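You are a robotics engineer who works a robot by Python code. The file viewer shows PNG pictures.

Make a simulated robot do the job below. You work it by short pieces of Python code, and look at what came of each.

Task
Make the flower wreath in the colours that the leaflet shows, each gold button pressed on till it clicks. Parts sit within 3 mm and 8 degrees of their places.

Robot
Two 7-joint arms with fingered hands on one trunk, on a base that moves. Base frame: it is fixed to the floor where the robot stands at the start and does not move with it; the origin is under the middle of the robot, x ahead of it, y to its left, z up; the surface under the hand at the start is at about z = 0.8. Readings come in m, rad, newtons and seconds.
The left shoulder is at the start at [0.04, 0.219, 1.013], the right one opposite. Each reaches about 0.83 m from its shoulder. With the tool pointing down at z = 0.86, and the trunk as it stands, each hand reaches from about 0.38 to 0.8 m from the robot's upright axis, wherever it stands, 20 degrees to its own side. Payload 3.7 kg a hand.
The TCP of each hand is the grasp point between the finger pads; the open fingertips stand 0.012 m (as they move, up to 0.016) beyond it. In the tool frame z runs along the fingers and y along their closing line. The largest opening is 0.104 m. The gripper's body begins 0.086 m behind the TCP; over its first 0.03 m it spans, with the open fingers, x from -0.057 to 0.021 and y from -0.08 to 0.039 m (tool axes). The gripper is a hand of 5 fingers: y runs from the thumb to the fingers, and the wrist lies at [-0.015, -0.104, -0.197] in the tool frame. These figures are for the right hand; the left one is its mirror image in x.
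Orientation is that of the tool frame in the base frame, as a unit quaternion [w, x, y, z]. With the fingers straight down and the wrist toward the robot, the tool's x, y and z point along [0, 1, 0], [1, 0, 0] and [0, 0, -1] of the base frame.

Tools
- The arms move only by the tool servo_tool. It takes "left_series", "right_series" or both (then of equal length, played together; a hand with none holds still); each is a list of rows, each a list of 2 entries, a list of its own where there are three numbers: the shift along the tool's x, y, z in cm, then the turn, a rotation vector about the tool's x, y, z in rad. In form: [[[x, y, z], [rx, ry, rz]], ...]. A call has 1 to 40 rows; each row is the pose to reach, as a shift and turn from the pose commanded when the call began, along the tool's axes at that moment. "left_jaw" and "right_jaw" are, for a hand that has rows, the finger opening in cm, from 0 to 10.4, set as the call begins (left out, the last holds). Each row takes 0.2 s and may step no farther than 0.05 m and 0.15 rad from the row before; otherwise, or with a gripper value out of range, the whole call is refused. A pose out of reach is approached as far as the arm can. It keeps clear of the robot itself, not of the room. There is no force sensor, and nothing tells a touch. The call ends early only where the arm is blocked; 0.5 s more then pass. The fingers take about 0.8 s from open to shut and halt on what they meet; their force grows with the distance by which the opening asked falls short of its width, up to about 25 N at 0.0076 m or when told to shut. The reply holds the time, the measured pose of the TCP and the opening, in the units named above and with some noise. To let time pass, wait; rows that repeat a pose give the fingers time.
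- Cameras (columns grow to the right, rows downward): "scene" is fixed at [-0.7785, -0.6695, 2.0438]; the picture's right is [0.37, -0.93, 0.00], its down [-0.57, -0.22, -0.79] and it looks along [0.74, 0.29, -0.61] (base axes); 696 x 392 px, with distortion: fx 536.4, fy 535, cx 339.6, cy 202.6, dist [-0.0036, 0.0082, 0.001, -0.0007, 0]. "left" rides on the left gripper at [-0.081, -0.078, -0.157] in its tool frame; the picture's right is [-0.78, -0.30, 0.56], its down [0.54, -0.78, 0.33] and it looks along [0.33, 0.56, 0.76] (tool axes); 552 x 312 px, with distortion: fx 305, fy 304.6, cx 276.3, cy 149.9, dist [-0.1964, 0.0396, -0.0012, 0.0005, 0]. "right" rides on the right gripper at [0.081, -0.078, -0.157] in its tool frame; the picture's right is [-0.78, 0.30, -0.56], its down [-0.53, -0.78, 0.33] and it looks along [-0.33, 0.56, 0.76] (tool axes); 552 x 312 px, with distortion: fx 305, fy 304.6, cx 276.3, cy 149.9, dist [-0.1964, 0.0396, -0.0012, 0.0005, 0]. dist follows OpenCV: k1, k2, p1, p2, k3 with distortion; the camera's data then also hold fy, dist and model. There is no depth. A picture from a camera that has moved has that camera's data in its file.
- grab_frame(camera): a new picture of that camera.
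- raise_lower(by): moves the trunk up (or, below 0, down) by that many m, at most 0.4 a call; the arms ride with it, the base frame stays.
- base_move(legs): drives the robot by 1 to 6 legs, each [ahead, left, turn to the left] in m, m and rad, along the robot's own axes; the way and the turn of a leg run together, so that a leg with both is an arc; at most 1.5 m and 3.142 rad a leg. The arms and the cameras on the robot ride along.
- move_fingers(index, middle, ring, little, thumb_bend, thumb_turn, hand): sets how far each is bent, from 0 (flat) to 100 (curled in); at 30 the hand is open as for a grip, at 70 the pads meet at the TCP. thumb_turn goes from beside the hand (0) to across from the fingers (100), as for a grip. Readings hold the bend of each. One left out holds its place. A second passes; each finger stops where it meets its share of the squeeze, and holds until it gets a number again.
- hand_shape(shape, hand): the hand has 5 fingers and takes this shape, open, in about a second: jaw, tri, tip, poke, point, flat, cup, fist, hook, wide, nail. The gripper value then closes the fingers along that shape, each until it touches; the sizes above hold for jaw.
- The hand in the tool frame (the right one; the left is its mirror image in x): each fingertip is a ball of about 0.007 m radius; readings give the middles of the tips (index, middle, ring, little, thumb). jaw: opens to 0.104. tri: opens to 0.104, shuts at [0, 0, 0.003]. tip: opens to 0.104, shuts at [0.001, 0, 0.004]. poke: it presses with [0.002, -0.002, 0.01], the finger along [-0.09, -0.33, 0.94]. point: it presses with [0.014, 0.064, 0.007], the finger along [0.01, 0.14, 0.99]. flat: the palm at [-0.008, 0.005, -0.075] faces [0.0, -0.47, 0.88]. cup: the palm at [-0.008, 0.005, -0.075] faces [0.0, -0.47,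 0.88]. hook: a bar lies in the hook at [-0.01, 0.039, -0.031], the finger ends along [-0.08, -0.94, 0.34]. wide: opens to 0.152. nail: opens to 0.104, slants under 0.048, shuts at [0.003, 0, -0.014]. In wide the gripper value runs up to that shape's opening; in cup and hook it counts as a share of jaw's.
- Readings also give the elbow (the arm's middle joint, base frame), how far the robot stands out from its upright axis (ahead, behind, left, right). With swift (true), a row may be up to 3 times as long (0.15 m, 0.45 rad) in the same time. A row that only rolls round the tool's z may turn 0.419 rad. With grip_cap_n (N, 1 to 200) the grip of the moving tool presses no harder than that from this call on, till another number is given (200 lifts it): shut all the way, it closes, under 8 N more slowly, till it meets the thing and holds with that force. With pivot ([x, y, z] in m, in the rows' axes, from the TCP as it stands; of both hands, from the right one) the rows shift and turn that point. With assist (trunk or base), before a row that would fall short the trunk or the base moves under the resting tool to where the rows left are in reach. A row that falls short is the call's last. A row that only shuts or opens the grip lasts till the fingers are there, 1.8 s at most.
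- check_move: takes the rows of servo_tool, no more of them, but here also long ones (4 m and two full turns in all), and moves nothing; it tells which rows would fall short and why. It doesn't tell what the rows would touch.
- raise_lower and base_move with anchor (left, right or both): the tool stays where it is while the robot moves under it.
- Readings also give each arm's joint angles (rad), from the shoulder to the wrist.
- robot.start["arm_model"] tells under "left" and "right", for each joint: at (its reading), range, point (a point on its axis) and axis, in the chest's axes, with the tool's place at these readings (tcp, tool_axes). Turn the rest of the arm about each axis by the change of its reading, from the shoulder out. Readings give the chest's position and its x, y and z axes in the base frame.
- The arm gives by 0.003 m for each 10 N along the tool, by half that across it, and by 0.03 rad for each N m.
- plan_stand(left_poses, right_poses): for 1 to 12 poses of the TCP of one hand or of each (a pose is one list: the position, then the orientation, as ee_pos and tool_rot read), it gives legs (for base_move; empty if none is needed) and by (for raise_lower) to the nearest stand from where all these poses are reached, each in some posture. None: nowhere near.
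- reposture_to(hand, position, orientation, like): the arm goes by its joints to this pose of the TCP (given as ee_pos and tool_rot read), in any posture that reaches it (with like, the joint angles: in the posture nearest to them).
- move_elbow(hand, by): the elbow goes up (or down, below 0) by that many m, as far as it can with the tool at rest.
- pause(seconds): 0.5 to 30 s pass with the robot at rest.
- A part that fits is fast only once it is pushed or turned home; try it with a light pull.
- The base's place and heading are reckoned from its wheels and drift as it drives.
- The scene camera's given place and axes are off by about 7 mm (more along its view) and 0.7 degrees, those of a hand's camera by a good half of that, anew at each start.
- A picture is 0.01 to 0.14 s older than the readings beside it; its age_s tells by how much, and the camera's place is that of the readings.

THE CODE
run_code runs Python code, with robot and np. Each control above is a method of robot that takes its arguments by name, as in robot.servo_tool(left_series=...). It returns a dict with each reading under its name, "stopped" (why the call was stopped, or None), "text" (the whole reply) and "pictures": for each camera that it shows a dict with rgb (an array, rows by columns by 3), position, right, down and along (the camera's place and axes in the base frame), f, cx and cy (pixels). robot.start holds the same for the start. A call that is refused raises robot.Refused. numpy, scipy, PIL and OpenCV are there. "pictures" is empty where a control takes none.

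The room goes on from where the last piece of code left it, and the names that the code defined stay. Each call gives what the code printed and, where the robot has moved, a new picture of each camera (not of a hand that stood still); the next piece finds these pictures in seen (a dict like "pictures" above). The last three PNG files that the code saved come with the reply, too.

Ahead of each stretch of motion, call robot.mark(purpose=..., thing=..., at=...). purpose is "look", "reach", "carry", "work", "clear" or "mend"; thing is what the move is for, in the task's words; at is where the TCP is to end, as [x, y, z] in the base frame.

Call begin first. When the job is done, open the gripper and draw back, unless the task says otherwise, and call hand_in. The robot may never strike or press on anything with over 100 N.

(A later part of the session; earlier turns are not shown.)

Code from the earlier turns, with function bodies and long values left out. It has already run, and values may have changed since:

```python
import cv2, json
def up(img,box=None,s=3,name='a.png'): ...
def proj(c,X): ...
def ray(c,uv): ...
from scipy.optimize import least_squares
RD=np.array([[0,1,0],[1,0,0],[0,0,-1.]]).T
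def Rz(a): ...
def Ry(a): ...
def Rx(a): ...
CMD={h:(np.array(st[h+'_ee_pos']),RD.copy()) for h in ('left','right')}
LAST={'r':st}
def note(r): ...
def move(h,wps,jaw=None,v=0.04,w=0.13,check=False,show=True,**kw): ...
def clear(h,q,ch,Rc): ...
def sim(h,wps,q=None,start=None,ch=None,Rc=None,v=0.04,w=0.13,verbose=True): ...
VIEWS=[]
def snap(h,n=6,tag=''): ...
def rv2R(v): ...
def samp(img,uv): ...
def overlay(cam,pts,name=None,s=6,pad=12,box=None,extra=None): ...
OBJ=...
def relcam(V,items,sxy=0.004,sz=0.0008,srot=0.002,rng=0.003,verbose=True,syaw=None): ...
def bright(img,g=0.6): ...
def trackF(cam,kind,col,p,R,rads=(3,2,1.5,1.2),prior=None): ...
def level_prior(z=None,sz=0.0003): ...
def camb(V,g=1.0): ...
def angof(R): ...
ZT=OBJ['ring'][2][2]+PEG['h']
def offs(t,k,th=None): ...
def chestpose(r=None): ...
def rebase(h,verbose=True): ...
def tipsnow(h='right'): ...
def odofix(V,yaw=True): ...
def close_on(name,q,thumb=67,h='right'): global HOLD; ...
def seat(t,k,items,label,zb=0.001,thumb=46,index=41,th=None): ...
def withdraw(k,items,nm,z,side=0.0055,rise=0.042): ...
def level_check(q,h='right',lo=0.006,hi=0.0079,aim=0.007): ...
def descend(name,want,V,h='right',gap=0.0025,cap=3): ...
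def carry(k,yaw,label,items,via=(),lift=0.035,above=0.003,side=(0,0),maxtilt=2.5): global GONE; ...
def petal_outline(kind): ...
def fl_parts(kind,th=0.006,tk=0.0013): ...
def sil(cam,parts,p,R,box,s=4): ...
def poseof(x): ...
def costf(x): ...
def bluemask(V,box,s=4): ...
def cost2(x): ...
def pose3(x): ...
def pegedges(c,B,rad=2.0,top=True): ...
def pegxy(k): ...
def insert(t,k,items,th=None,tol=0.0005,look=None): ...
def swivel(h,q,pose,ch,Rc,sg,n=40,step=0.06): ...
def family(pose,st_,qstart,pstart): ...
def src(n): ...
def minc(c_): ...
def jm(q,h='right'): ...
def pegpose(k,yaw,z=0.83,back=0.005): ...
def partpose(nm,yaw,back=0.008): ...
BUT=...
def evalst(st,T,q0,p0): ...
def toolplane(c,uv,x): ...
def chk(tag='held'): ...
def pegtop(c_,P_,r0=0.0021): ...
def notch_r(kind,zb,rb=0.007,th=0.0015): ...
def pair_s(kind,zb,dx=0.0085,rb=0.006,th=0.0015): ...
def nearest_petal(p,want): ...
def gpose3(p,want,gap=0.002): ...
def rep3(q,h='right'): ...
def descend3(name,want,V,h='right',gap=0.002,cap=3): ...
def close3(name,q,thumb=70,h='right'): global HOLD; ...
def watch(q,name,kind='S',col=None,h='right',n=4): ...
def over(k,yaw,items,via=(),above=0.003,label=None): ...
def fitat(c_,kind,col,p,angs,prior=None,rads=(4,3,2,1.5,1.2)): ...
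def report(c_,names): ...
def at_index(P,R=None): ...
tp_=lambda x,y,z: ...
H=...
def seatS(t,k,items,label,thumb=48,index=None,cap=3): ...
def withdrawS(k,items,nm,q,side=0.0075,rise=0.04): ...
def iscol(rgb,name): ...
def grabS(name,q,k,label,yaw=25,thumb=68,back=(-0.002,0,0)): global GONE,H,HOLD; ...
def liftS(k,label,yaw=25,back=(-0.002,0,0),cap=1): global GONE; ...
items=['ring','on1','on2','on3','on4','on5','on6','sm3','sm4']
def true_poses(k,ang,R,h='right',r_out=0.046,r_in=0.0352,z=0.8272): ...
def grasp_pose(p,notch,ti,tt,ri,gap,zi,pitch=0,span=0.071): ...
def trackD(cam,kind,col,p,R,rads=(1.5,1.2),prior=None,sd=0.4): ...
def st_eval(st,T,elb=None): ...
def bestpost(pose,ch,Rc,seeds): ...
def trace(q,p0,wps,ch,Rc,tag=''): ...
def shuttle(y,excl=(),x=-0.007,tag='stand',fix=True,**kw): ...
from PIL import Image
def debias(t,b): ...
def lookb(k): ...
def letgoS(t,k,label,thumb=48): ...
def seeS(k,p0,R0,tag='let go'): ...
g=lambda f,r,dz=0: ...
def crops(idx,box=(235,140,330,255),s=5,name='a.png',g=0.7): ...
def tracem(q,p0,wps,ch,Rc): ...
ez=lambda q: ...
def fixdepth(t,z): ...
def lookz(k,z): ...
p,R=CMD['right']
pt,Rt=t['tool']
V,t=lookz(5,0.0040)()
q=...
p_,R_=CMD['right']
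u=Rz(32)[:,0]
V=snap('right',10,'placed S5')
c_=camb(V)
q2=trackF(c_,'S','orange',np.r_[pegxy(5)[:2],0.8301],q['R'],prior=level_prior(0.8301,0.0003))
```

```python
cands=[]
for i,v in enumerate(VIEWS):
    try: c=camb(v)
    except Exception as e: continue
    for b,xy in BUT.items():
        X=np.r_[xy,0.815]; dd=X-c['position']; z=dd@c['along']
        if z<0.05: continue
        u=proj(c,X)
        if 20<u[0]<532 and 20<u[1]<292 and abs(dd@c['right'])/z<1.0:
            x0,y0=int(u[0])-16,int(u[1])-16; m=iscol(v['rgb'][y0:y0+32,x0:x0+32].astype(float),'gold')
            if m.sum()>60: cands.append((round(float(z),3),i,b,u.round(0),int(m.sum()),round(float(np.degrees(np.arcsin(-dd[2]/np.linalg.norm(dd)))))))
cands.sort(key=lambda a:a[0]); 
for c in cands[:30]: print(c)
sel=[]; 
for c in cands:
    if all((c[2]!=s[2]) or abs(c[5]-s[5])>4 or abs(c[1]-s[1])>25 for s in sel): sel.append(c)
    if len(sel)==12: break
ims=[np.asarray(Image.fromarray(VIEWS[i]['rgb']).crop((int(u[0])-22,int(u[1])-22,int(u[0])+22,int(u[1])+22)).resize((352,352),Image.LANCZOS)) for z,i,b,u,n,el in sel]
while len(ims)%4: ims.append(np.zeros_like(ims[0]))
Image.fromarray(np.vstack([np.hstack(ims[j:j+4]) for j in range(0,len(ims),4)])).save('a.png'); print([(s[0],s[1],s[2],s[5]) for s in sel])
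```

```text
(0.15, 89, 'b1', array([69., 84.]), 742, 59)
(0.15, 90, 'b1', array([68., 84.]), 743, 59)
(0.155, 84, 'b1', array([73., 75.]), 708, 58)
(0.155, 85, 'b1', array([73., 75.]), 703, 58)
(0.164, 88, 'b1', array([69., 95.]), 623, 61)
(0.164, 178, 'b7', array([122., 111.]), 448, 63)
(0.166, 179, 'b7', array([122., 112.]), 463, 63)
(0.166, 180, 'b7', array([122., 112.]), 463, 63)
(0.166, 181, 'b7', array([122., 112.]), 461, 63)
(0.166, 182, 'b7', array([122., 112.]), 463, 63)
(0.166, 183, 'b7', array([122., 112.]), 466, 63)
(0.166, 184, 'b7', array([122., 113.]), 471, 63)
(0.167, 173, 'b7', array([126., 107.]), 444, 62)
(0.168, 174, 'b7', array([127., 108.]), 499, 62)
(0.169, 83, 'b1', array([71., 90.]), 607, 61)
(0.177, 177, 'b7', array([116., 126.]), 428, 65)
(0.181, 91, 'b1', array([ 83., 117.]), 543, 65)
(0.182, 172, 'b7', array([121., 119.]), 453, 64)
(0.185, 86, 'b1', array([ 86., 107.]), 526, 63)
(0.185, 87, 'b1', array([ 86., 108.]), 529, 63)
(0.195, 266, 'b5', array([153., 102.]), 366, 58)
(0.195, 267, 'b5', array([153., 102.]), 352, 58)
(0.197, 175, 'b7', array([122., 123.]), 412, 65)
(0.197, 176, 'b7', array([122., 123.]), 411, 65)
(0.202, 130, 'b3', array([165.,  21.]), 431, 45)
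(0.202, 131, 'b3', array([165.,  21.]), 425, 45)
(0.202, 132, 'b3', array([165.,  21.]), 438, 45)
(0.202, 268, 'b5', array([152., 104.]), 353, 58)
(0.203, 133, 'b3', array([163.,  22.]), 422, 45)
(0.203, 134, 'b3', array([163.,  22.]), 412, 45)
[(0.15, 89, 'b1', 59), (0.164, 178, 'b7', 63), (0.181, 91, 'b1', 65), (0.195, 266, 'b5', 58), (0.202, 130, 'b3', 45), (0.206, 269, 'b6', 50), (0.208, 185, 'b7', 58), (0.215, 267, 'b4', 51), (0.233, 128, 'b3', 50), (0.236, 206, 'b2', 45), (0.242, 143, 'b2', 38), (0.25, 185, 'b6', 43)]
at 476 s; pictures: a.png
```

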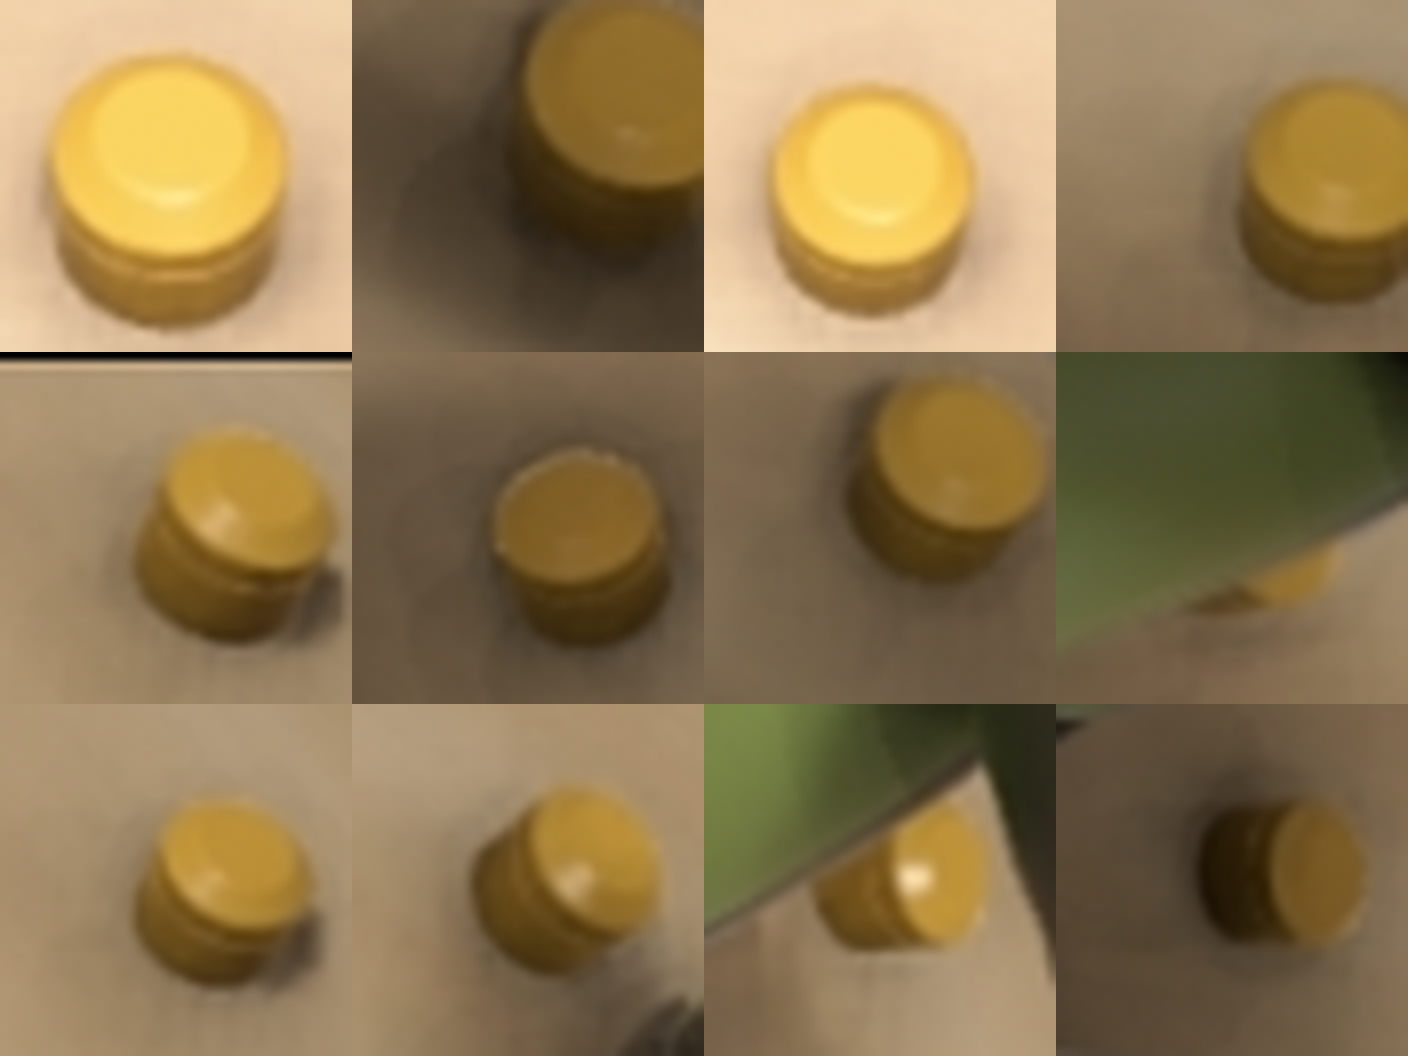

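```python
BG=dict(ra=0.0078,rb=0.008,hb=0.011,rc=0.0053,hc=0.013)
def bpts(cam,p,ax,G=None,parts=('foot','rim','side','top')):
    """outline points of a button with its foot centre at p: 3D points, tangents (outward normal = left of tangent in the image), kind"""
    G=G or BG; ax=np.array(ax,float); ax/=np.linalg.norm(ax); v=cam['position']-(p+ax*0.006); e1=v-(v@ax)*ax; e1/=np.linalg.norm(e1); e2=np.cross(ax,e1)
    X=[];T=[];K=[]
    def circ(r,z,angs,k):
        for a in np.radians(angs): X.append(p+ax*z+r*(np.cos(a)*e1+np.sin(a)*e2)); T.append(-np.sin(a)*e1+np.cos(a)*e2); K.append(k)
    el=np.arctan2(v@ax,v@e1); sl=np.arctan2(G['hc']-G['hb'],G['rb']-G['rc'])
    if 'foot' in parts: circ(G['ra'],0,np.arange(-75,76,12.5),0)
    if 'rim' in parts:
        circ(G['rb'],G['hb'],np.arange(-72,73,12),1)
        circ(G['rb'],G['hb'],[a for a in np.arange(96,265,12) if np.tan(el)>1.1*np.tan(sl)*-np.cos(np.radians(a))],2)
    if 'top' in parts: circ(G['rc'],G['hc'],[a for a in np.arange(150,211,15) if np.tan(el)<0.9*np.tan(sl)*-np.cos(np.radians(a))],2)
    if 'side' in parts:
        for s in (1,-1):
            for z in (0.002,0.004,0.006): X.append(p+ax*z+s*G['ra']*e2); T.append(s*ax); K.append(3)
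    return np.array(X),np.array(T),np.array(K)
def bedges(cam,p,ax,rad=2.0,G=None,mask=None,gmin=5):
    X,T,K=bpts(cam,p,ax,G); u=proj(cam,X); t=proj(cam,X+T*1e-4)-u; t/=np.linalg.norm(t,axis=1)[:,None]; n=np.c_[-t[:,1],t[:,0]]
    G_=G or BG; ctr=np.where((K==1)[:,None]|(K==2)[:,None],proj(cam,p+np.array(ax)*G_['hb']),proj(cam,p+np.array(ax)*0.003)); n*=np.sign(((u-ctr)*n).sum(1))[:,None]
    s=np.arange(-rad-3,rad+3.01,0.25); Pp=samp(cam['rgb'],u[:,None]+n[:,None]*s[None,:,None])
    ok=np.zeros(len(X),bool); off=np.zeros(len(X)); Pc=np.clip(Pp,1,255)
    sat=(Pc[...,0]-Pc[...,2])/Pc.max(-1); gold=(sat>0.5)&(Pc[...,1]/Pc[...,0]>0.6)&(Pc[...,1]/Pc[...,0]<0.95)
    for i in range(len(X)):
        if not(3<u[i,0]<548 and 3<u[i,1]<308): continue
        g=np.zeros(len(s)); dv=Pp[i,4:]-Pp[i,:-4]; g[2:-2]=np.maximum(-dv.sum(1)/1.73,0) if K[i]==1 else np.linalg.norm(dv,axis=1)
        cand=[k for k in range(12,len(s)-12) if g[k]>=g[k-1] and g[k]>g[k+1] and g[k]>gmin and gold[i,k-7] and (gold[i,k+7] if K[i]==1 else not gold[i,k+9])]
        if not cand: continue
        k=max(cand,key=lambda k:g[k]); d=0.5*(g[k-1]-g[k+1])/(g[k-1]-2*g[k]+g[k+1]-1e-9); off[i]=s[k]+0.25*d; ok[i]=True
    e=u+n*off[:,None]
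    if mask is not None: ok&=mask(e,n,K)
    return ok,e,n,K,X
def bblob(cam,X0,w=24):
    u=proj(cam,X0); x0,y0=max(int(u[0])-w,0),max(int(u[1])-w,0); Pc=np.clip(cam['rgb'][y0:y0+2*w,x0:x0+2*w].astype(float),1,255)
    m=((Pc[...,0]-Pc[...,2])/Pc.max(-1)>0.55)&(Pc[...,1]/Pc[...,0]>0.6)&(Pc[...,1]/Pc[...,0]<0.95)
    n_,lab,st,ce=cv2.connectedComponentsWithStats(m.astype(np.uint8)); 
    if n_<2: return None
    k=1+np.argmax(st[1:,4]); return ce[k]+[x0,y0],st[k,4]
ZM=0.8089; UP=np.array([0,0,1.0])
def onplane(cam,uv,z):
    d=ray(cam,np.array(uv,float)); d=np.ravel(d); return cam['position']+d*(z-cam['position'][2])/d[2]
sel=[(89,'b1'),(91,'b1'),(84,'b1'),(130,'b3'),(128,'b3'),(206,'b2'),(266,'b5'),(178,'b7'),(269,'b6')]
cams=[camb(VIEWS[i]) for i,b in sel]; ps=[]
for c,(i,b) in zip(cams,sel):
    uv,a=bblob(c,np.r_[BUT[b],0.815]); ps.append(onplane(c,uv,0.8153)[:2])
ps=np.array(ps); keys=['ra','rb','hb']
for rad in (3,2,1.5,1.2):
    E=[bedges(c,np.r_[p,ZM],UP,rad) for c,p in zip(cams,ps)]; G0=dict(BG)
    def f(x):
        G=dict(G0); G.update(zip(keys,x[:3])); G['hc']=G['hb']+(G0['hc']-G0['hb']); out=[]
        for c,p,(ok,e,n,K,X) in zip(cams,x[3:].reshape(-1,2),E):
            Xn=bpts(c,np.r_[p,ZM],UP,G)[0]
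            if len(Xn)!=len(X): Xn=X+np.r_[p,0]*0
            out.append(((proj(c,Xn)-e)*n).sum(1)[ok])
        return np.concatenate(out)
    s=least_squares(f,np.r_[[BG[k] for k in keys],ps.ravel()],loss='soft_l1',f_scale=0.3,x_scale=1e-3); dh=BG['hc']-BG['hb']; BG.update(zip(keys,s.x[:3])); BG['hc']=BG['hb']+dh; ps=s.x[3:].reshape(-1,2)
    print({k:round(v*1000,2) for k,v in BG.items()},np.sqrt(np.mean(s.fun**2)).round(2),[e[0].sum() for e in E])
print(ps.round(4))
ims=[]
for c,p,e in zip(cams,ps,E):
    u=proj(c,np.r_[p,0.815]).astype(int); a=np.radians(np.arange(0,360,20)); top=np.c_[p[0]+BG['rc']*np.cos(a),p[1]+BG['rc']*np.sin(a),0*a+ZM+BG['hc']]
    ims.append(overlay(c,np.vstack([bpts(c,np.r_[p,ZM],UP)[0],top]),None,10,box=(u[0]-21,u[1]-21,u[0]+21,u[1]+21),extra=e[1][e[0]]))
Image.fromarray(np.vstack([np.hstack(ims[j:j+3]) for j in range(0,9,3)])).save('a.png')
```

```text
{'ra': np.float64(7.71), 'rb': np.float64(7.84), 'hb': np.float64(11.19), 'rc': 5.3, 'hc': np.float64(13.19)} 0.53 [np.int64(44), np.int64(43), np.int64(45), np.int64(46), np.int64(45), np.int64(46), np.int64(45), np.int64(45), np.int64(46)]
{'ra': np.float64(7.63), 'rb': np.float64(7.85), 'hb': np.float64(11.35), 'rc': 5.3, 'hc': np.float64(13.35)} 0.45 [np.int64(43), np.int64(43), np.int64(43), np.int64(45), np.int64(45), np.int64(43), np.int64(45), np.int64(44), np.int64(45)]
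{'ra': np.float64(7.64), 'rb': np.float64(7.86), 'hb': np.float64(11.28), 'rc': 5.3, 'hc': np.float64(13.28)} 0.37 [np.int64(43), np.int64(43), np.int64(44), np.int64(45), np.int64(44), np.int64(43), np.int64(44), np.int64(42), np.int64(44)]
{'ra': np.float64(7.74), 'rb': np.float64(7.86), 'hb': np.float64(11.12), 'rc': 5.3, 'hc': np.float64(13.12)} 0.32 [np.int64(43), np.int64(43), np.int64(44), np.int64(45), np.int64(44), np.int64(43), np.int64(45), np.int64(43), np.int64(45)]
[[ 0.4338 -0.2499]
 [ 0.4329 -0.2498]
 [ 0.4335 -0.2502]
 [ 0.8496 -0.2227]
 [ 0.8488 -0.2231]
 [ 0.8032 -0.082 ]
 [ 0.853   0.2573]
 [ 0.8482  0.527 ]
 [ 0.7734  0.3195]]
at 476 s; pictures: a.png
```

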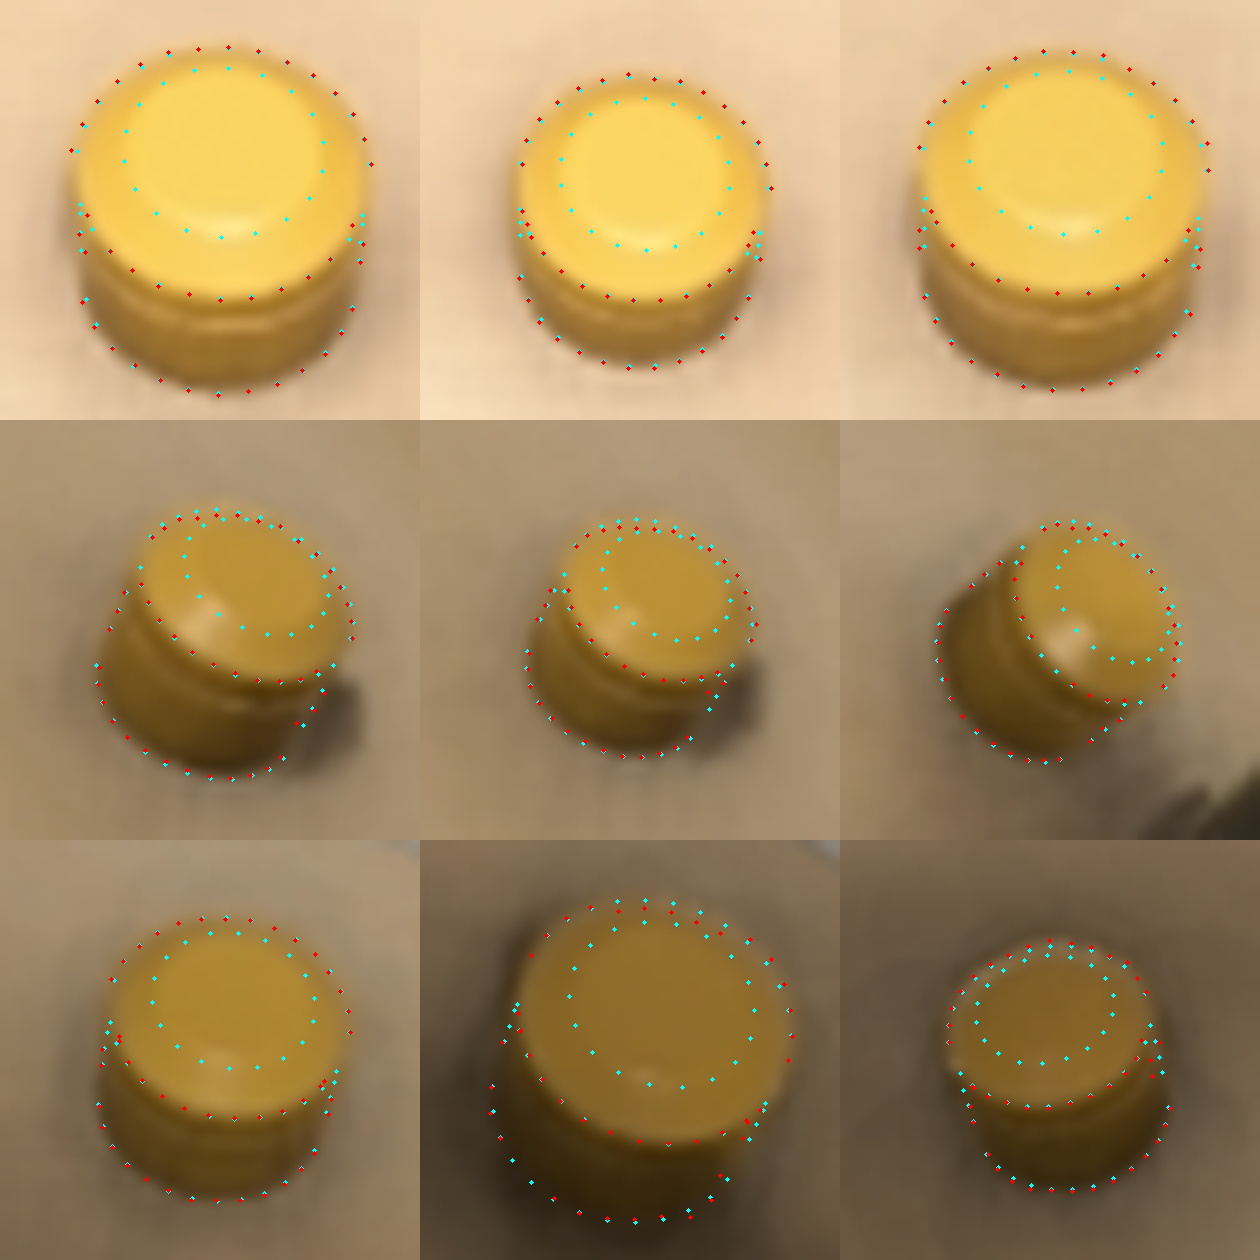

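```python
BUT.update(b1=(0.4335,-0.250),b2=(0.8032,-0.082),b3=(0.849,-0.223),b5=(0.853,0.2573),b6=(0.7734,0.3195),b7=(0.848,0.527))
ch,Rc=chestpose(); q0=np.array(LAST['r']['right_joint angles']); print(ch,q0)
def bpose(xy,z,yaw,pitch=0,roll=0,pt=(-0.0015,-0.002,0.0125)):
    R=Rz(yaw)@Rx(roll)@Ry(pitch)@RD; return np.r_[xy[0],xy[1],z]-R@np.array(pt),R
for yaw in (-10,5,20,35):
    s='yaw %d:'%yaw
    for nm,xy,z in [(b,BUT[b],ZM) for b in('b1','b2','b3','b4')]+[('P%d'%k,pegxy(k),0.8301) for k in (3,4,5,6,0)]:
        G=bpose(xy,z,yaw); q_,e,j,cl,dq=tracem(q0,CMD['right'],[(G[0]+[0,0,0.04],G[1]),G],ch,Rc); c_=clear('right',q_,ch,Rc)
        s+=' %s:%s'%(nm,'X' if e>0.001 else '%.2f/%.1f/%d/w%d'%(jm(q_).min(),q_[3],cl*1000,c_['wall']*1000))
    print(s)
```

```text
[-0.01393668 -0.18378588  1.2173    ] [ 0.723  1.396 -1.353  2.443  0.264 -1.436  1.869]
yaw -10: b1:X b2:0.76/0.8/59/w59 b3:0.62/0.7/59/w17 b4:X P3:0.10/1.8/47/w391 P4:0.09/2.1/59/w365 P5:0.19/2.2/59/w369 P6:0.39/1.9/59/w316 P0:0.42/1.6/59/w277
yaw 5: b1:X b2:0.82/0.9/59/w57 b3:0.61/0.6/59/w15 b4:X P3:0.09/1.9/59/w404 P4:0.09/2.2/59/w383 P5:0.28/2.2/59/w368 P6:0.55/2.0/59/w313 P0:0.59/1.6/59/w275
yaw 20: b1:X b2:0.81/0.8/59/w50 b3:0.49/0.5/59/w8 b4:X P3:0.26/2.0/59/w391 P4:0.24/2.3/59/w376 P5:0.24/2.3/59/w369 P6:0.52/2.0/59/w306 P0:0.79/1.7/59/w268
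yaw 35: b1:X b2:0.71/0.7/59/w45 b3:X b4:X P3:0.46/2.1/59/w381 P4:0.21/2.3/59/w371 P5:0.24/2.3/59/w372 P6:0.52/2.0/59/w301 P0:0.82/1.7/59/w262
at 476 s; pictures: none, as the robot has not moved
```

```python
G=bpose(BUT['b2'],ZM,15); robot.mark(purpose='reach',thing='gold button',at=G[0].tolist())
r=note(robot.move_fingers(hand='right',index=62,middle=62,thumb_bend=57,thumb_turn=100)); print(r['time_s'],r['right_bend'],r['right_fingertips'])
p_,R_=CMD['right']; W=[(np.array([0.56,-0.085,0.895]),Rz(20)@RD,0.045),(G[0]+[-0.03,0,0.045],G[1],0.045),(G[0]+[-0.001,0,0.022],G[1],0.02)]
qq,e,w=sim('right',W+[G])
r=move('right',W); V=snap('right',8,'b2 hover'); print(r['right_bend'],tipsnow().round(4)); up(bright(V['rgb'],0.8),(190,110,370,290),5,'a.png')
```

```text
477.4 [62.0, 83.0, 100.0, 100.0, 55.0, 100.0] [[0.0053, 0.0183, 0.0035], [-0.0095, 0.0002, -0.0303], [-0.0248, -0.0101, -0.062], [-0.0363, -0.0087, -0.0673], [-0.0006, -0.0264, 0.0038]]
right err 0.0001 {'leaf': 0.252, 'wall': 0.053, 'box': 0.637, 'body': 0.135, 'table': 0.105, 'cam': 0.059} q [ 0.92  1.08 -1.22  0.85  1.03 -0.68  0.78] elbow [ 0.494 -0.294  1.124]
t 480.4 stopped None base [-0.0123, -0.1863, 1.016] chest [-0.0152, -0.1885, 1.2174]
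  right [ 0.80550289 -0.07772854  0.8415    ] err mm [ 1.8  2.3 -1.9] rot err [0.    0.    0.004] w 0.03 elbow [0.4985, -0.3039, 1.1405] q [0.986, 1.124, -1.271, 0.922, 1.044, -0.714, 0.796]
[62.0, 62.0, 100.0, 100.0, 55.0, 100.0] [[ 0.007   0.0184  0.0039]
 [-0.0108  0.0188  0.0039]
 [-0.0247 -0.0099 -0.0622]
 [-0.0364 -0.0089 -0.0672]
 [-0.0003 -0.0271  0.0029]]
at 480 s; pictures: scene, right, a.png
```

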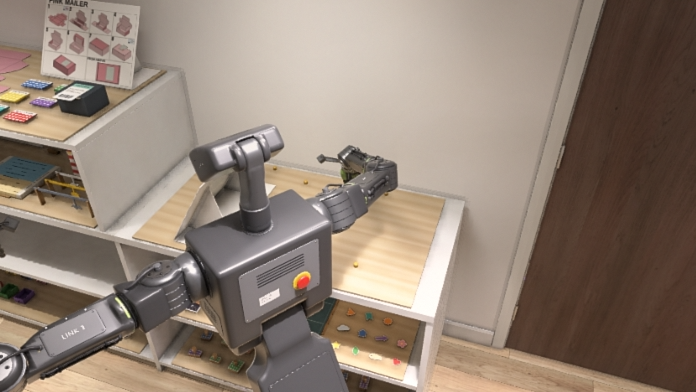

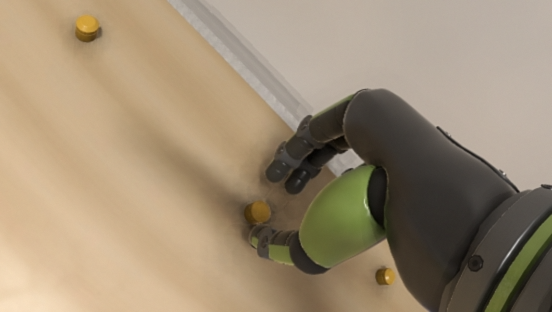

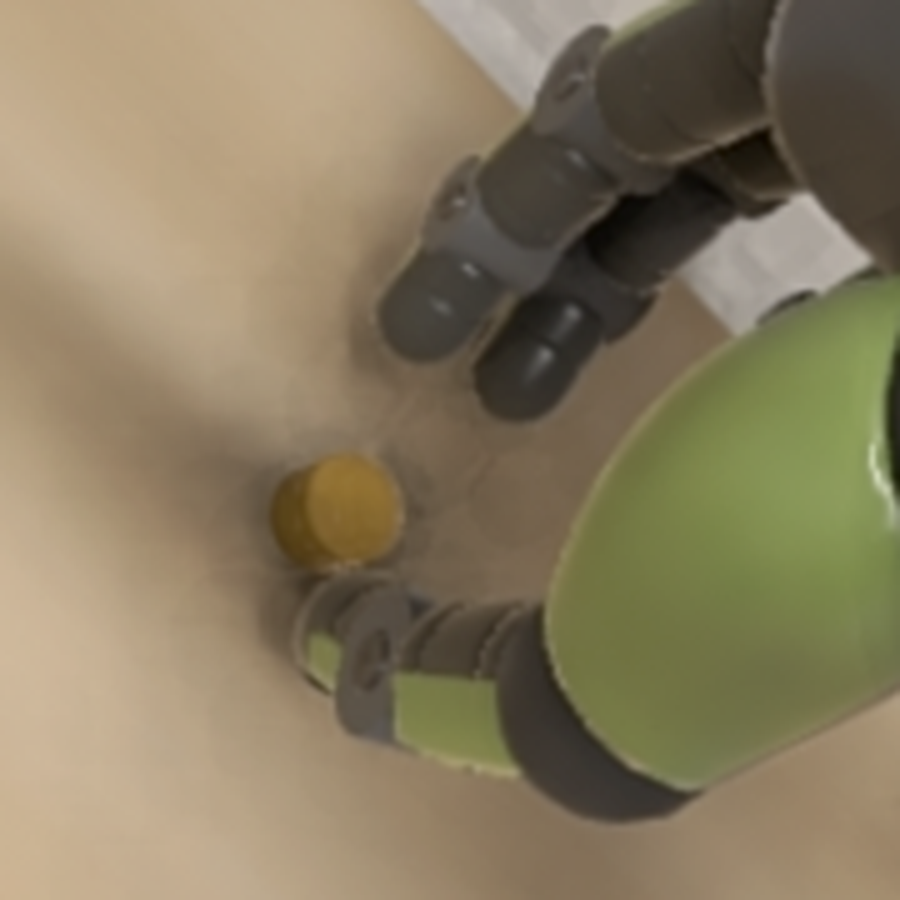

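```python
def bfit(cam,p,ax=UP,free=(),rads=(3,2,1.5,1.2),mask=None,prior=None,zdir=UP):
    """fit a button's foot centre (in the plane across zdir unless 'z' is free) and, if 'tilt' is free, its axis"""
    p=np.array(p,float); ax=np.array(ax,float); a1=np.cross(zdir,[0,1,0.]); a1/=np.linalg.norm(a1); a2=np.cross(zdir,a1)
    for rad in rads:
        ok,e,n,K,X=bedges(cam,p,ax,rad,mask=mask)
        if ok.sum()<10: return None
        c0=p+ax*0.008
        def un(x):
            dR=rv2R(a1*x[3]+a2*x[4]) if 'tilt' in free else np.eye(3); sh=a1*x[0]+a2*x[1]+(zdir*x[2] if 'z' in free else 0); return dR,sh
        def f(x):
            dR,sh=un(x); r=((proj(cam,(X[ok]-c0)@dR.T+c0+sh)-e[ok])*n[ok]).sum(1)
            return np.concatenate([r,x[:3]*20,x[3:]*0.3]+([prior(dR@(p-c0)+c0+sh,dR@ax)] if prior else []))
        s=least_squares(f,np.zeros(5),loss='soft_l1',f_scale=0.3,x_scale=[1e-3]*3+[.03]*2); dR,sh=un(s.x); p=dR@(p-c0)+c0+sh; ax=dR@ax
    return dict(p=p,ax=ax,ok=ok,e=e,K=K,rms=np.sqrt(np.mean(s.fun[:ok.sum()]**2)))
def bshow(cam,t,name='a.png',extra=None,w=34,s=10,g=0.6):
    u=proj(cam,t['p']+t['ax']*0.005).astype(int); box=(u[0]-w,u[1]-w,u[0]+w,u[1]+w); c=dict(cam); c['rgb']=bright(cam['rgb'],g)
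    X=bpts(cam,t['p'],t['ax'])[0]; X=X if extra is None else np.vstack([X,extra])
    a=overlay(c,X,None,s,box=box,extra=t['e'][t['ok']]); b=np.array(Image.fromarray(c['rgb']).crop(box).resize(a.shape[1::-1],Image.LANCZOS)); Image.fromarray(np.hstack([a,b])).save(name)
def see_button(b,V,blob=True,name='a.png'):
    c=camb(V); p=np.r_[BUT[b],ZM]
    if blob: uv,a=bblob(c,p+[0,0,0.0065],w=26); p=np.r_[onplane(c,uv,ZM+0.0068)[:2],ZM]
    t=bfit(c,p); pt,Rt=c['tool']; t['pt']=Rt.T@(t['p']-pt); t['tool']=(pt,Rt); tz=bfit(c,t['p'],free=('z',),rads=(1.5,1.2))
    print('  ',b,t['p'].round(4),'moved',((t['p'][:2]-BUT[b])*1000).round(1),'rms',round(t['rms'],2),t['ok'].sum(),'in tool',(t['pt']*1000).round(1),'free z',round((tz['p'][2]-ZM)*1000,1),'T-CMD',((pt-V['cmd'][0])*1000).round(1))
    BUT[b]=tuple(t['p'][:2]); 
    if name: bshow(c,t,name)
    return t
BPT=np.array([-0.0019,-0.002,0.0122])
t=see_button('b2',V)
def bdown(b,t,V,cap=5):
    p_,R_=CMD['right']; pt,Rt=t['tool']; tg=p_+(t['p']-Rt@BPT-pt)
    r=move('right',[(tg+[0,0,0.005],R_,0.009),(tg,R_)],grip_cap_n=cap,show=False); V=snap('right',8,b+' low'); return V,see_button(b,V,blob=False)
V,t=bdown('b2',t,V)
```

```text
b2 [ 0.8028 -0.0816  0.8089] moved [-0.4  0.4] rms 0.4 42 in tool [-2.6 -2.9 33.7] free z 2.9 T-CMD [ 1.1  1.7 -0.8]
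   b2 [ 0.8039 -0.0822  0.8089] moved [ 1.2 -0.5] rms 0.39 41 in tool [-2.7 -0.3 12.7] free z 3.1 T-CMD [ 0.5  1.5 -0.3]
at 481 s; pictures: scene, right, a.png
```

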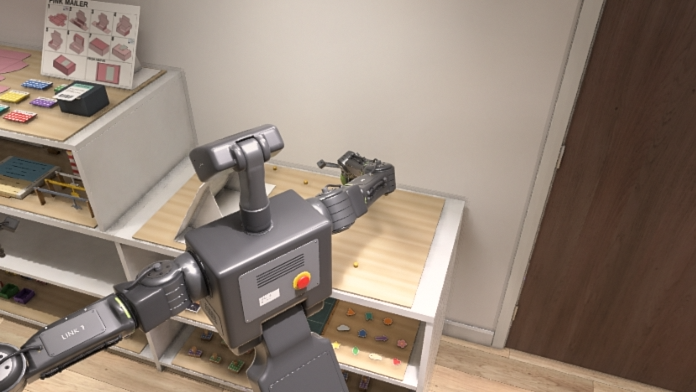

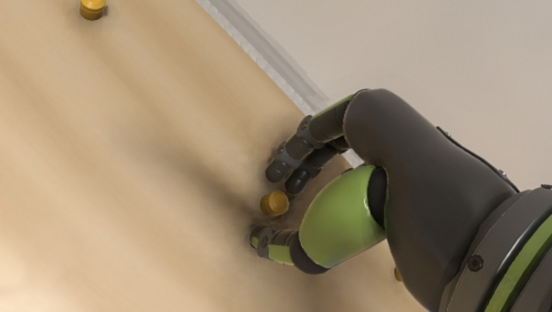

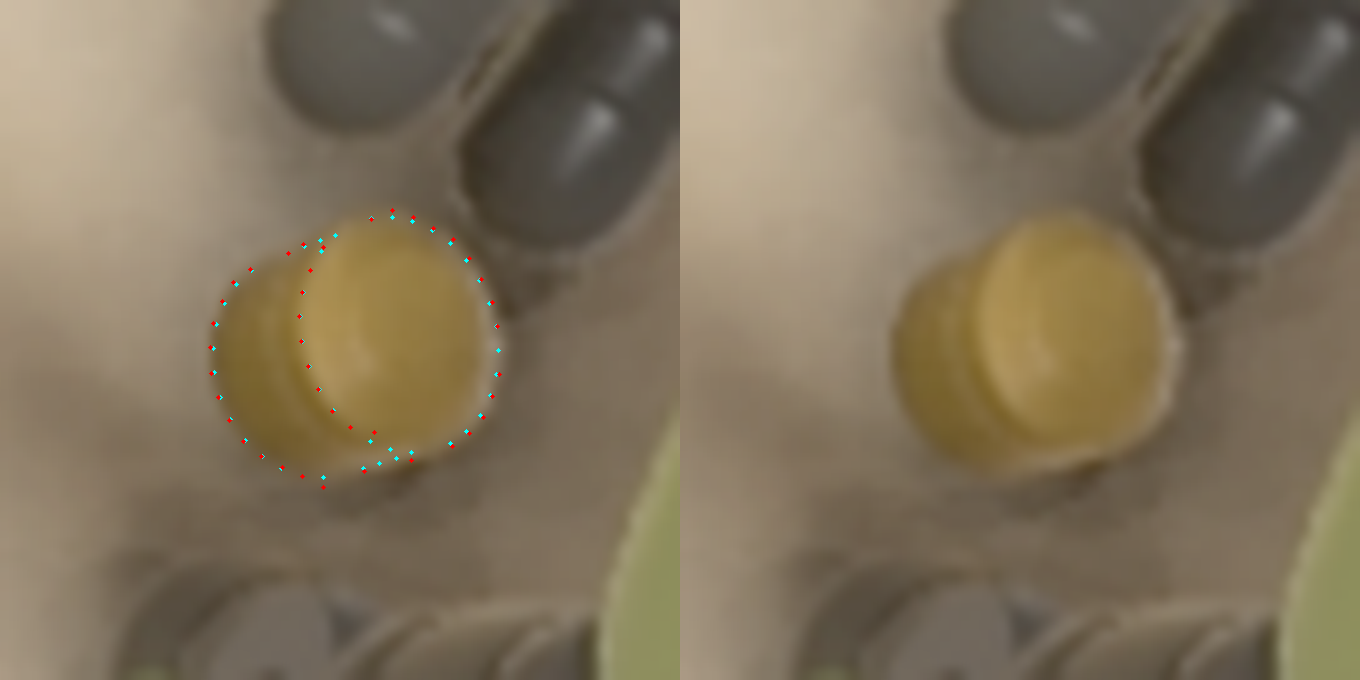

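```python
BG.update(ra=0.00786,rb=0.0080,hb=0.0112,hc=0.0132)
def bheld(tag='button held',pt0=None,ax0=None,lm=(),n=8,name='a.png',free=('tilt',),extra=None):
    """the held button with its depth in the tool fixed"""
    V=snap('right',n,tag)
    if len(lm): relcam(V,lm)
    c=camb(V); pt,Rt=c['tool']; t=bfit(c,pt+Rt@(HB['pt'] if pt0 is None else pt0),Rt@(HB['ax'] if ax0 is None else ax0),free=free,rads=(4,3,2,1.5,1.2),zdir=-Rt[:,2])
    if t is None: print('button lost'); up(bright(V['rgb'],0.7),(200,130,350,280),6,name); return V,None
    t['pt']=Rt.T@(t['p']-pt); t['axt']=Rt.T@t['ax']; t['tool']=(pt,Rt); tp=tipsnow()[[0,1,4]]; d=tp-t['pt']; hz=d@t['axt']; rr=np.linalg.norm(d-hz[:,None]*t['axt'],axis=1)
    print('  in tool',(t['pt']*1000).round(2),'axis',t['axt'].round(3),'world axis',t['ax'].round(3),'rms',round(t['rms'],2),t['ok'].sum(),'| tips r',(rr*1000).round(1),'h',(hz*1000).round(1),LAST['r']['right_bend'],'t',LAST['r']['time_s'])
    if name: bshow(c,t,name,extra=extra(c) if extra else None)
    return V,t
HB=dict(pt=t['pt'].copy(),ax=np.array([0,0,-1.0]))
r=note(robot.move_fingers(hand='right',index=70,middle=70,thumb_bend=74)); print(r['right_bend'],r['right_fingertips'])
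V,t=bheld('grip b2'); print(tipsnow().round(4))
```

```text
[66.0, 66.0, 100.0, 100.0, 66.0, 100.0] [[0.0071, 0.0113, 0.0043], [-0.0113, 0.0122, 0.0041], [-0.0248, -0.0101, -0.062], [-0.0363, -0.0087, -0.0673], [-0.0008, -0.0138, 0.0029]]
  in tool [-2.67  0.9  12.73] axis [ 0.011  0.035 -0.999] world axis [0.031 0.019 0.999] rms 0.41 31 | tips r [14.  14.1 15.6] h [9.3 9.1 9.4] [66.0, 66.0, 100.0, 100.0, 66.0, 100.0] t 482.7
[[ 0.0067  0.0116  0.0039]
 [-0.0119  0.0117  0.0039]
 [-0.0248 -0.0094 -0.0622]
 [-0.0363 -0.0094 -0.0672]
 [-0.0007 -0.0142  0.0029]]
at 483 s; pictures: scene, right, a.png
```

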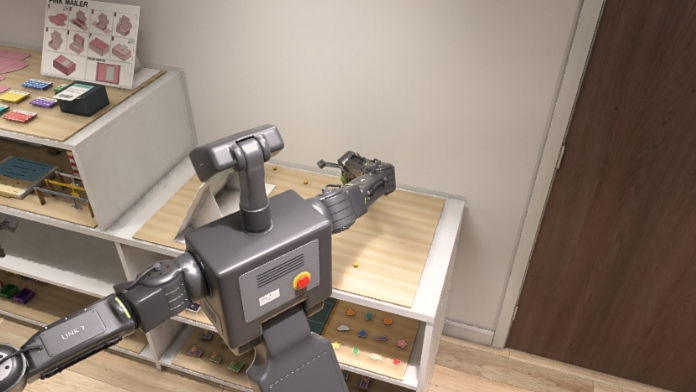

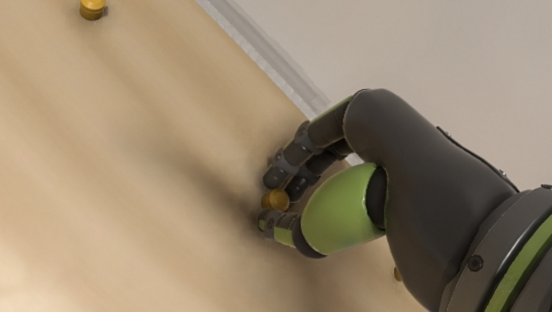

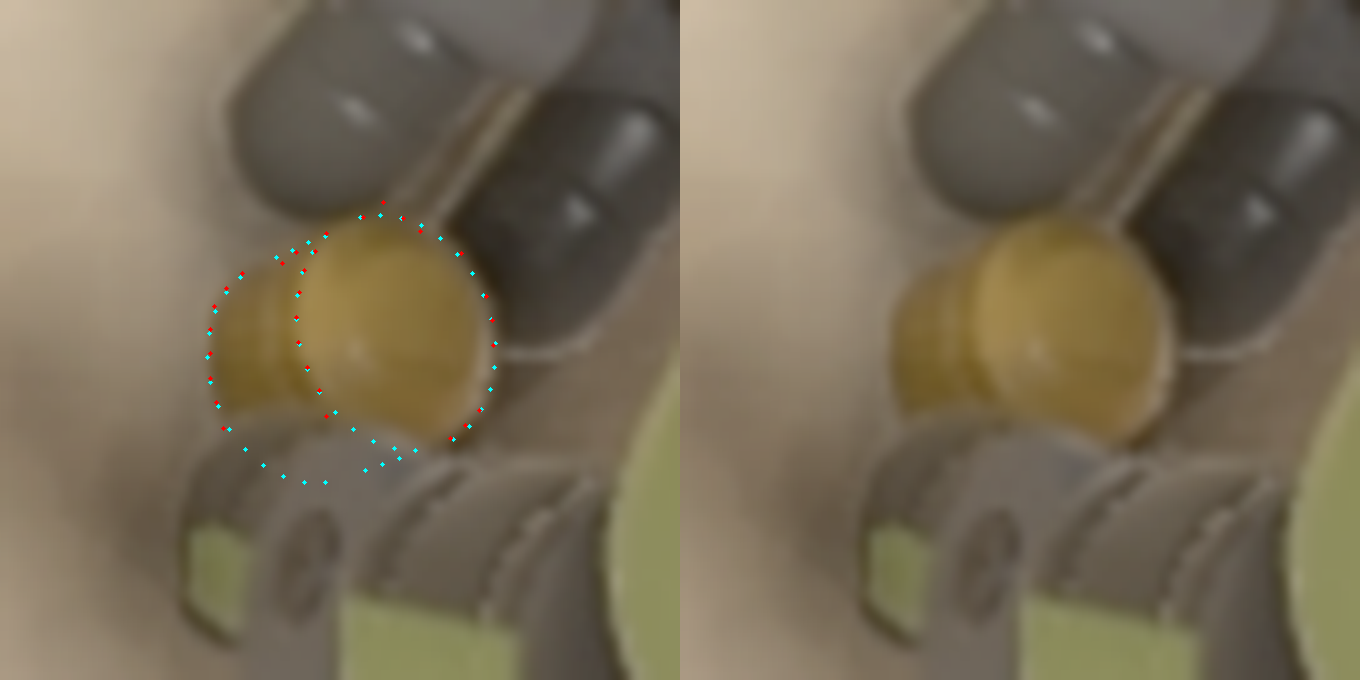

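```python
HB.update(pt=t['pt'],ax=t['axt'])
def btool(P,yaw,ax=None):
    """tool pose that stands the held button upright with its foot at P"""
    R=Rz(yaw)@RD; a=R@(HB['ax'] if ax is None else ax); R=rv2R(np.cross(a,UP))@R; return np.array(P)-R@HB['pt'],R
tg=btool(np.r_[pegxy(3)[:2],ZT+0.004],28); robot.mark(purpose='carry',thing='gold button',at=tg[0].tolist())
p_,R_=CMD['right']; r=move('right',[(p_+[0,0,0.004],R_),(p_+[-0.004,0.001,0.016],R_),(p_+[-0.02,0.006,0.04],R_)],show=False)
V,t=bheld()
```

```text
in tool [-1.66  4.29 12.52] axis [ 0.07  -0.221 -0.973] world axis [-0.233  0.01   0.972] rms 0.44 25 | tips r [13.3 14.  12.6] h [ 6.2  3.9 12.9] [64.0, 64.0, 100.0, 100.0, 68.0, 100.0] t 483.8
at 484 s; pictures: scene, right, a.png
```

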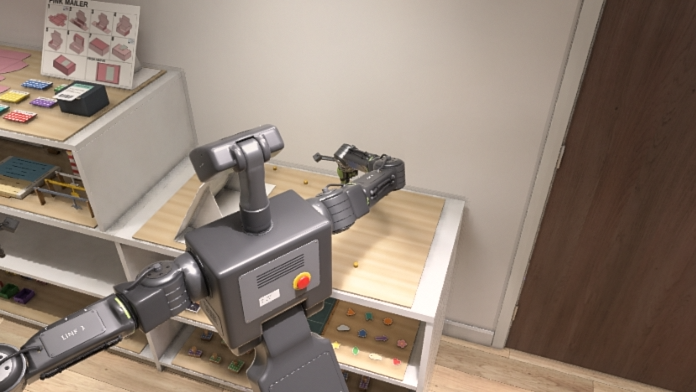

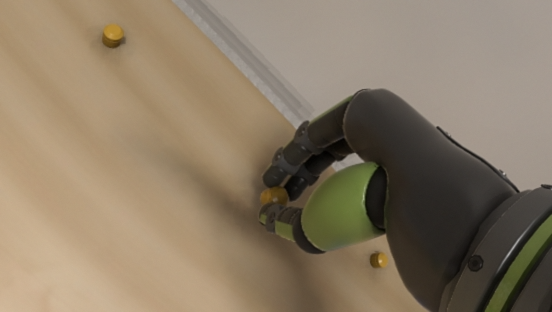

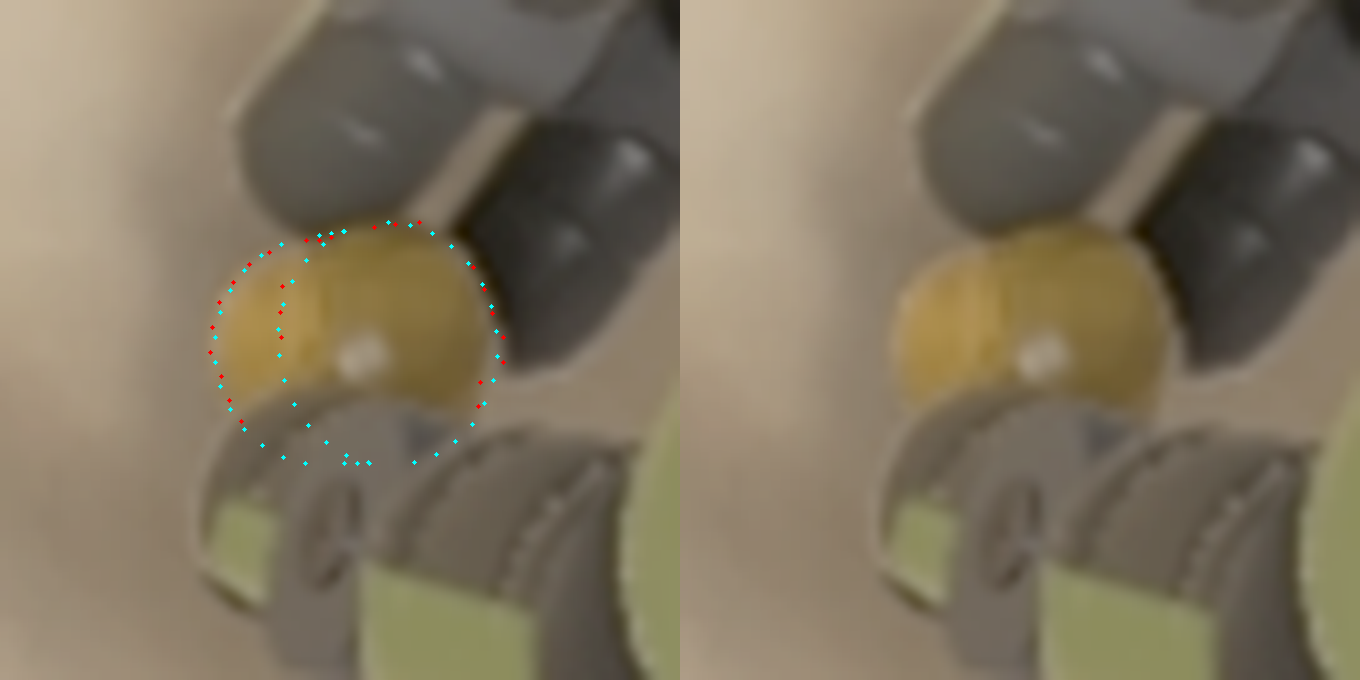

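```python
crops([-3,-2,-1],box=(250,170,302,228),s=9,g=0.55); print(tipsnow().round(4), LAST['r']['right_fingertips'])
V0=VIEWS[-1]; c=camb(V0); pt,Rt=c['tool']
for ax0 in ([0,0,-1],[0,0.2,-0.98],[0,-0.2,-0.98],[0.2,0,-0.98],[-0.2,0,-0.98]):
    a=np.array(ax0,float); a/=np.linalg.norm(a); t_=bfit(c,pt+Rt@(np.array([-0.0025,0.003,0.0047])-a*0.008),Rt@a,free=('tilt',),rads=(3,2,1.5,1.2),zdir=-Rt[:,2])
    print(ax0,(Rt.T@(t_['p']-pt)*1000).round(1),(Rt.T@t_['ax']).round(2),round(t_['rms'],2),t_['ok'].sum())
```

```text
[[ 0.0074  0.0129  0.0049]
 [-0.0112  0.013   0.0059]
 [-0.0248 -0.0094 -0.0622]
 [-0.0363 -0.0094 -0.0672]
 [ 0.0004 -0.0108  0.0029]] [[0.0072, 0.0125, 0.005], [-0.0111, 0.0131, 0.0063], [-0.0248, -0.0101, -0.062], [-0.0363, -0.0087, -0.0673], [-0.0003, -0.0111, 0.0029]]
[0, 0, -1] [-0.9  3.  12.7] [-0.07  0.02 -1.  ] 0.46 23
[0, 0.2, -0.98] [-1.   3.1 12.7] [-0.07 -0.01 -1.  ] 0.4 24
[0, -0.2, -0.98] [-1.7  4.2 12.5] [ 0.09 -0.19 -0.98] 0.47 27
[0.2, 0, -0.98] [-1.8  4.1 12.5] [ 0.09 -0.18 -0.98] 0.44 27
[-0.2, 0, -0.98] [-0.5  2.8 12.6] [-0.15  0.03 -0.99] 0.51 24
at 484 s; pictures: scene, a.png
```

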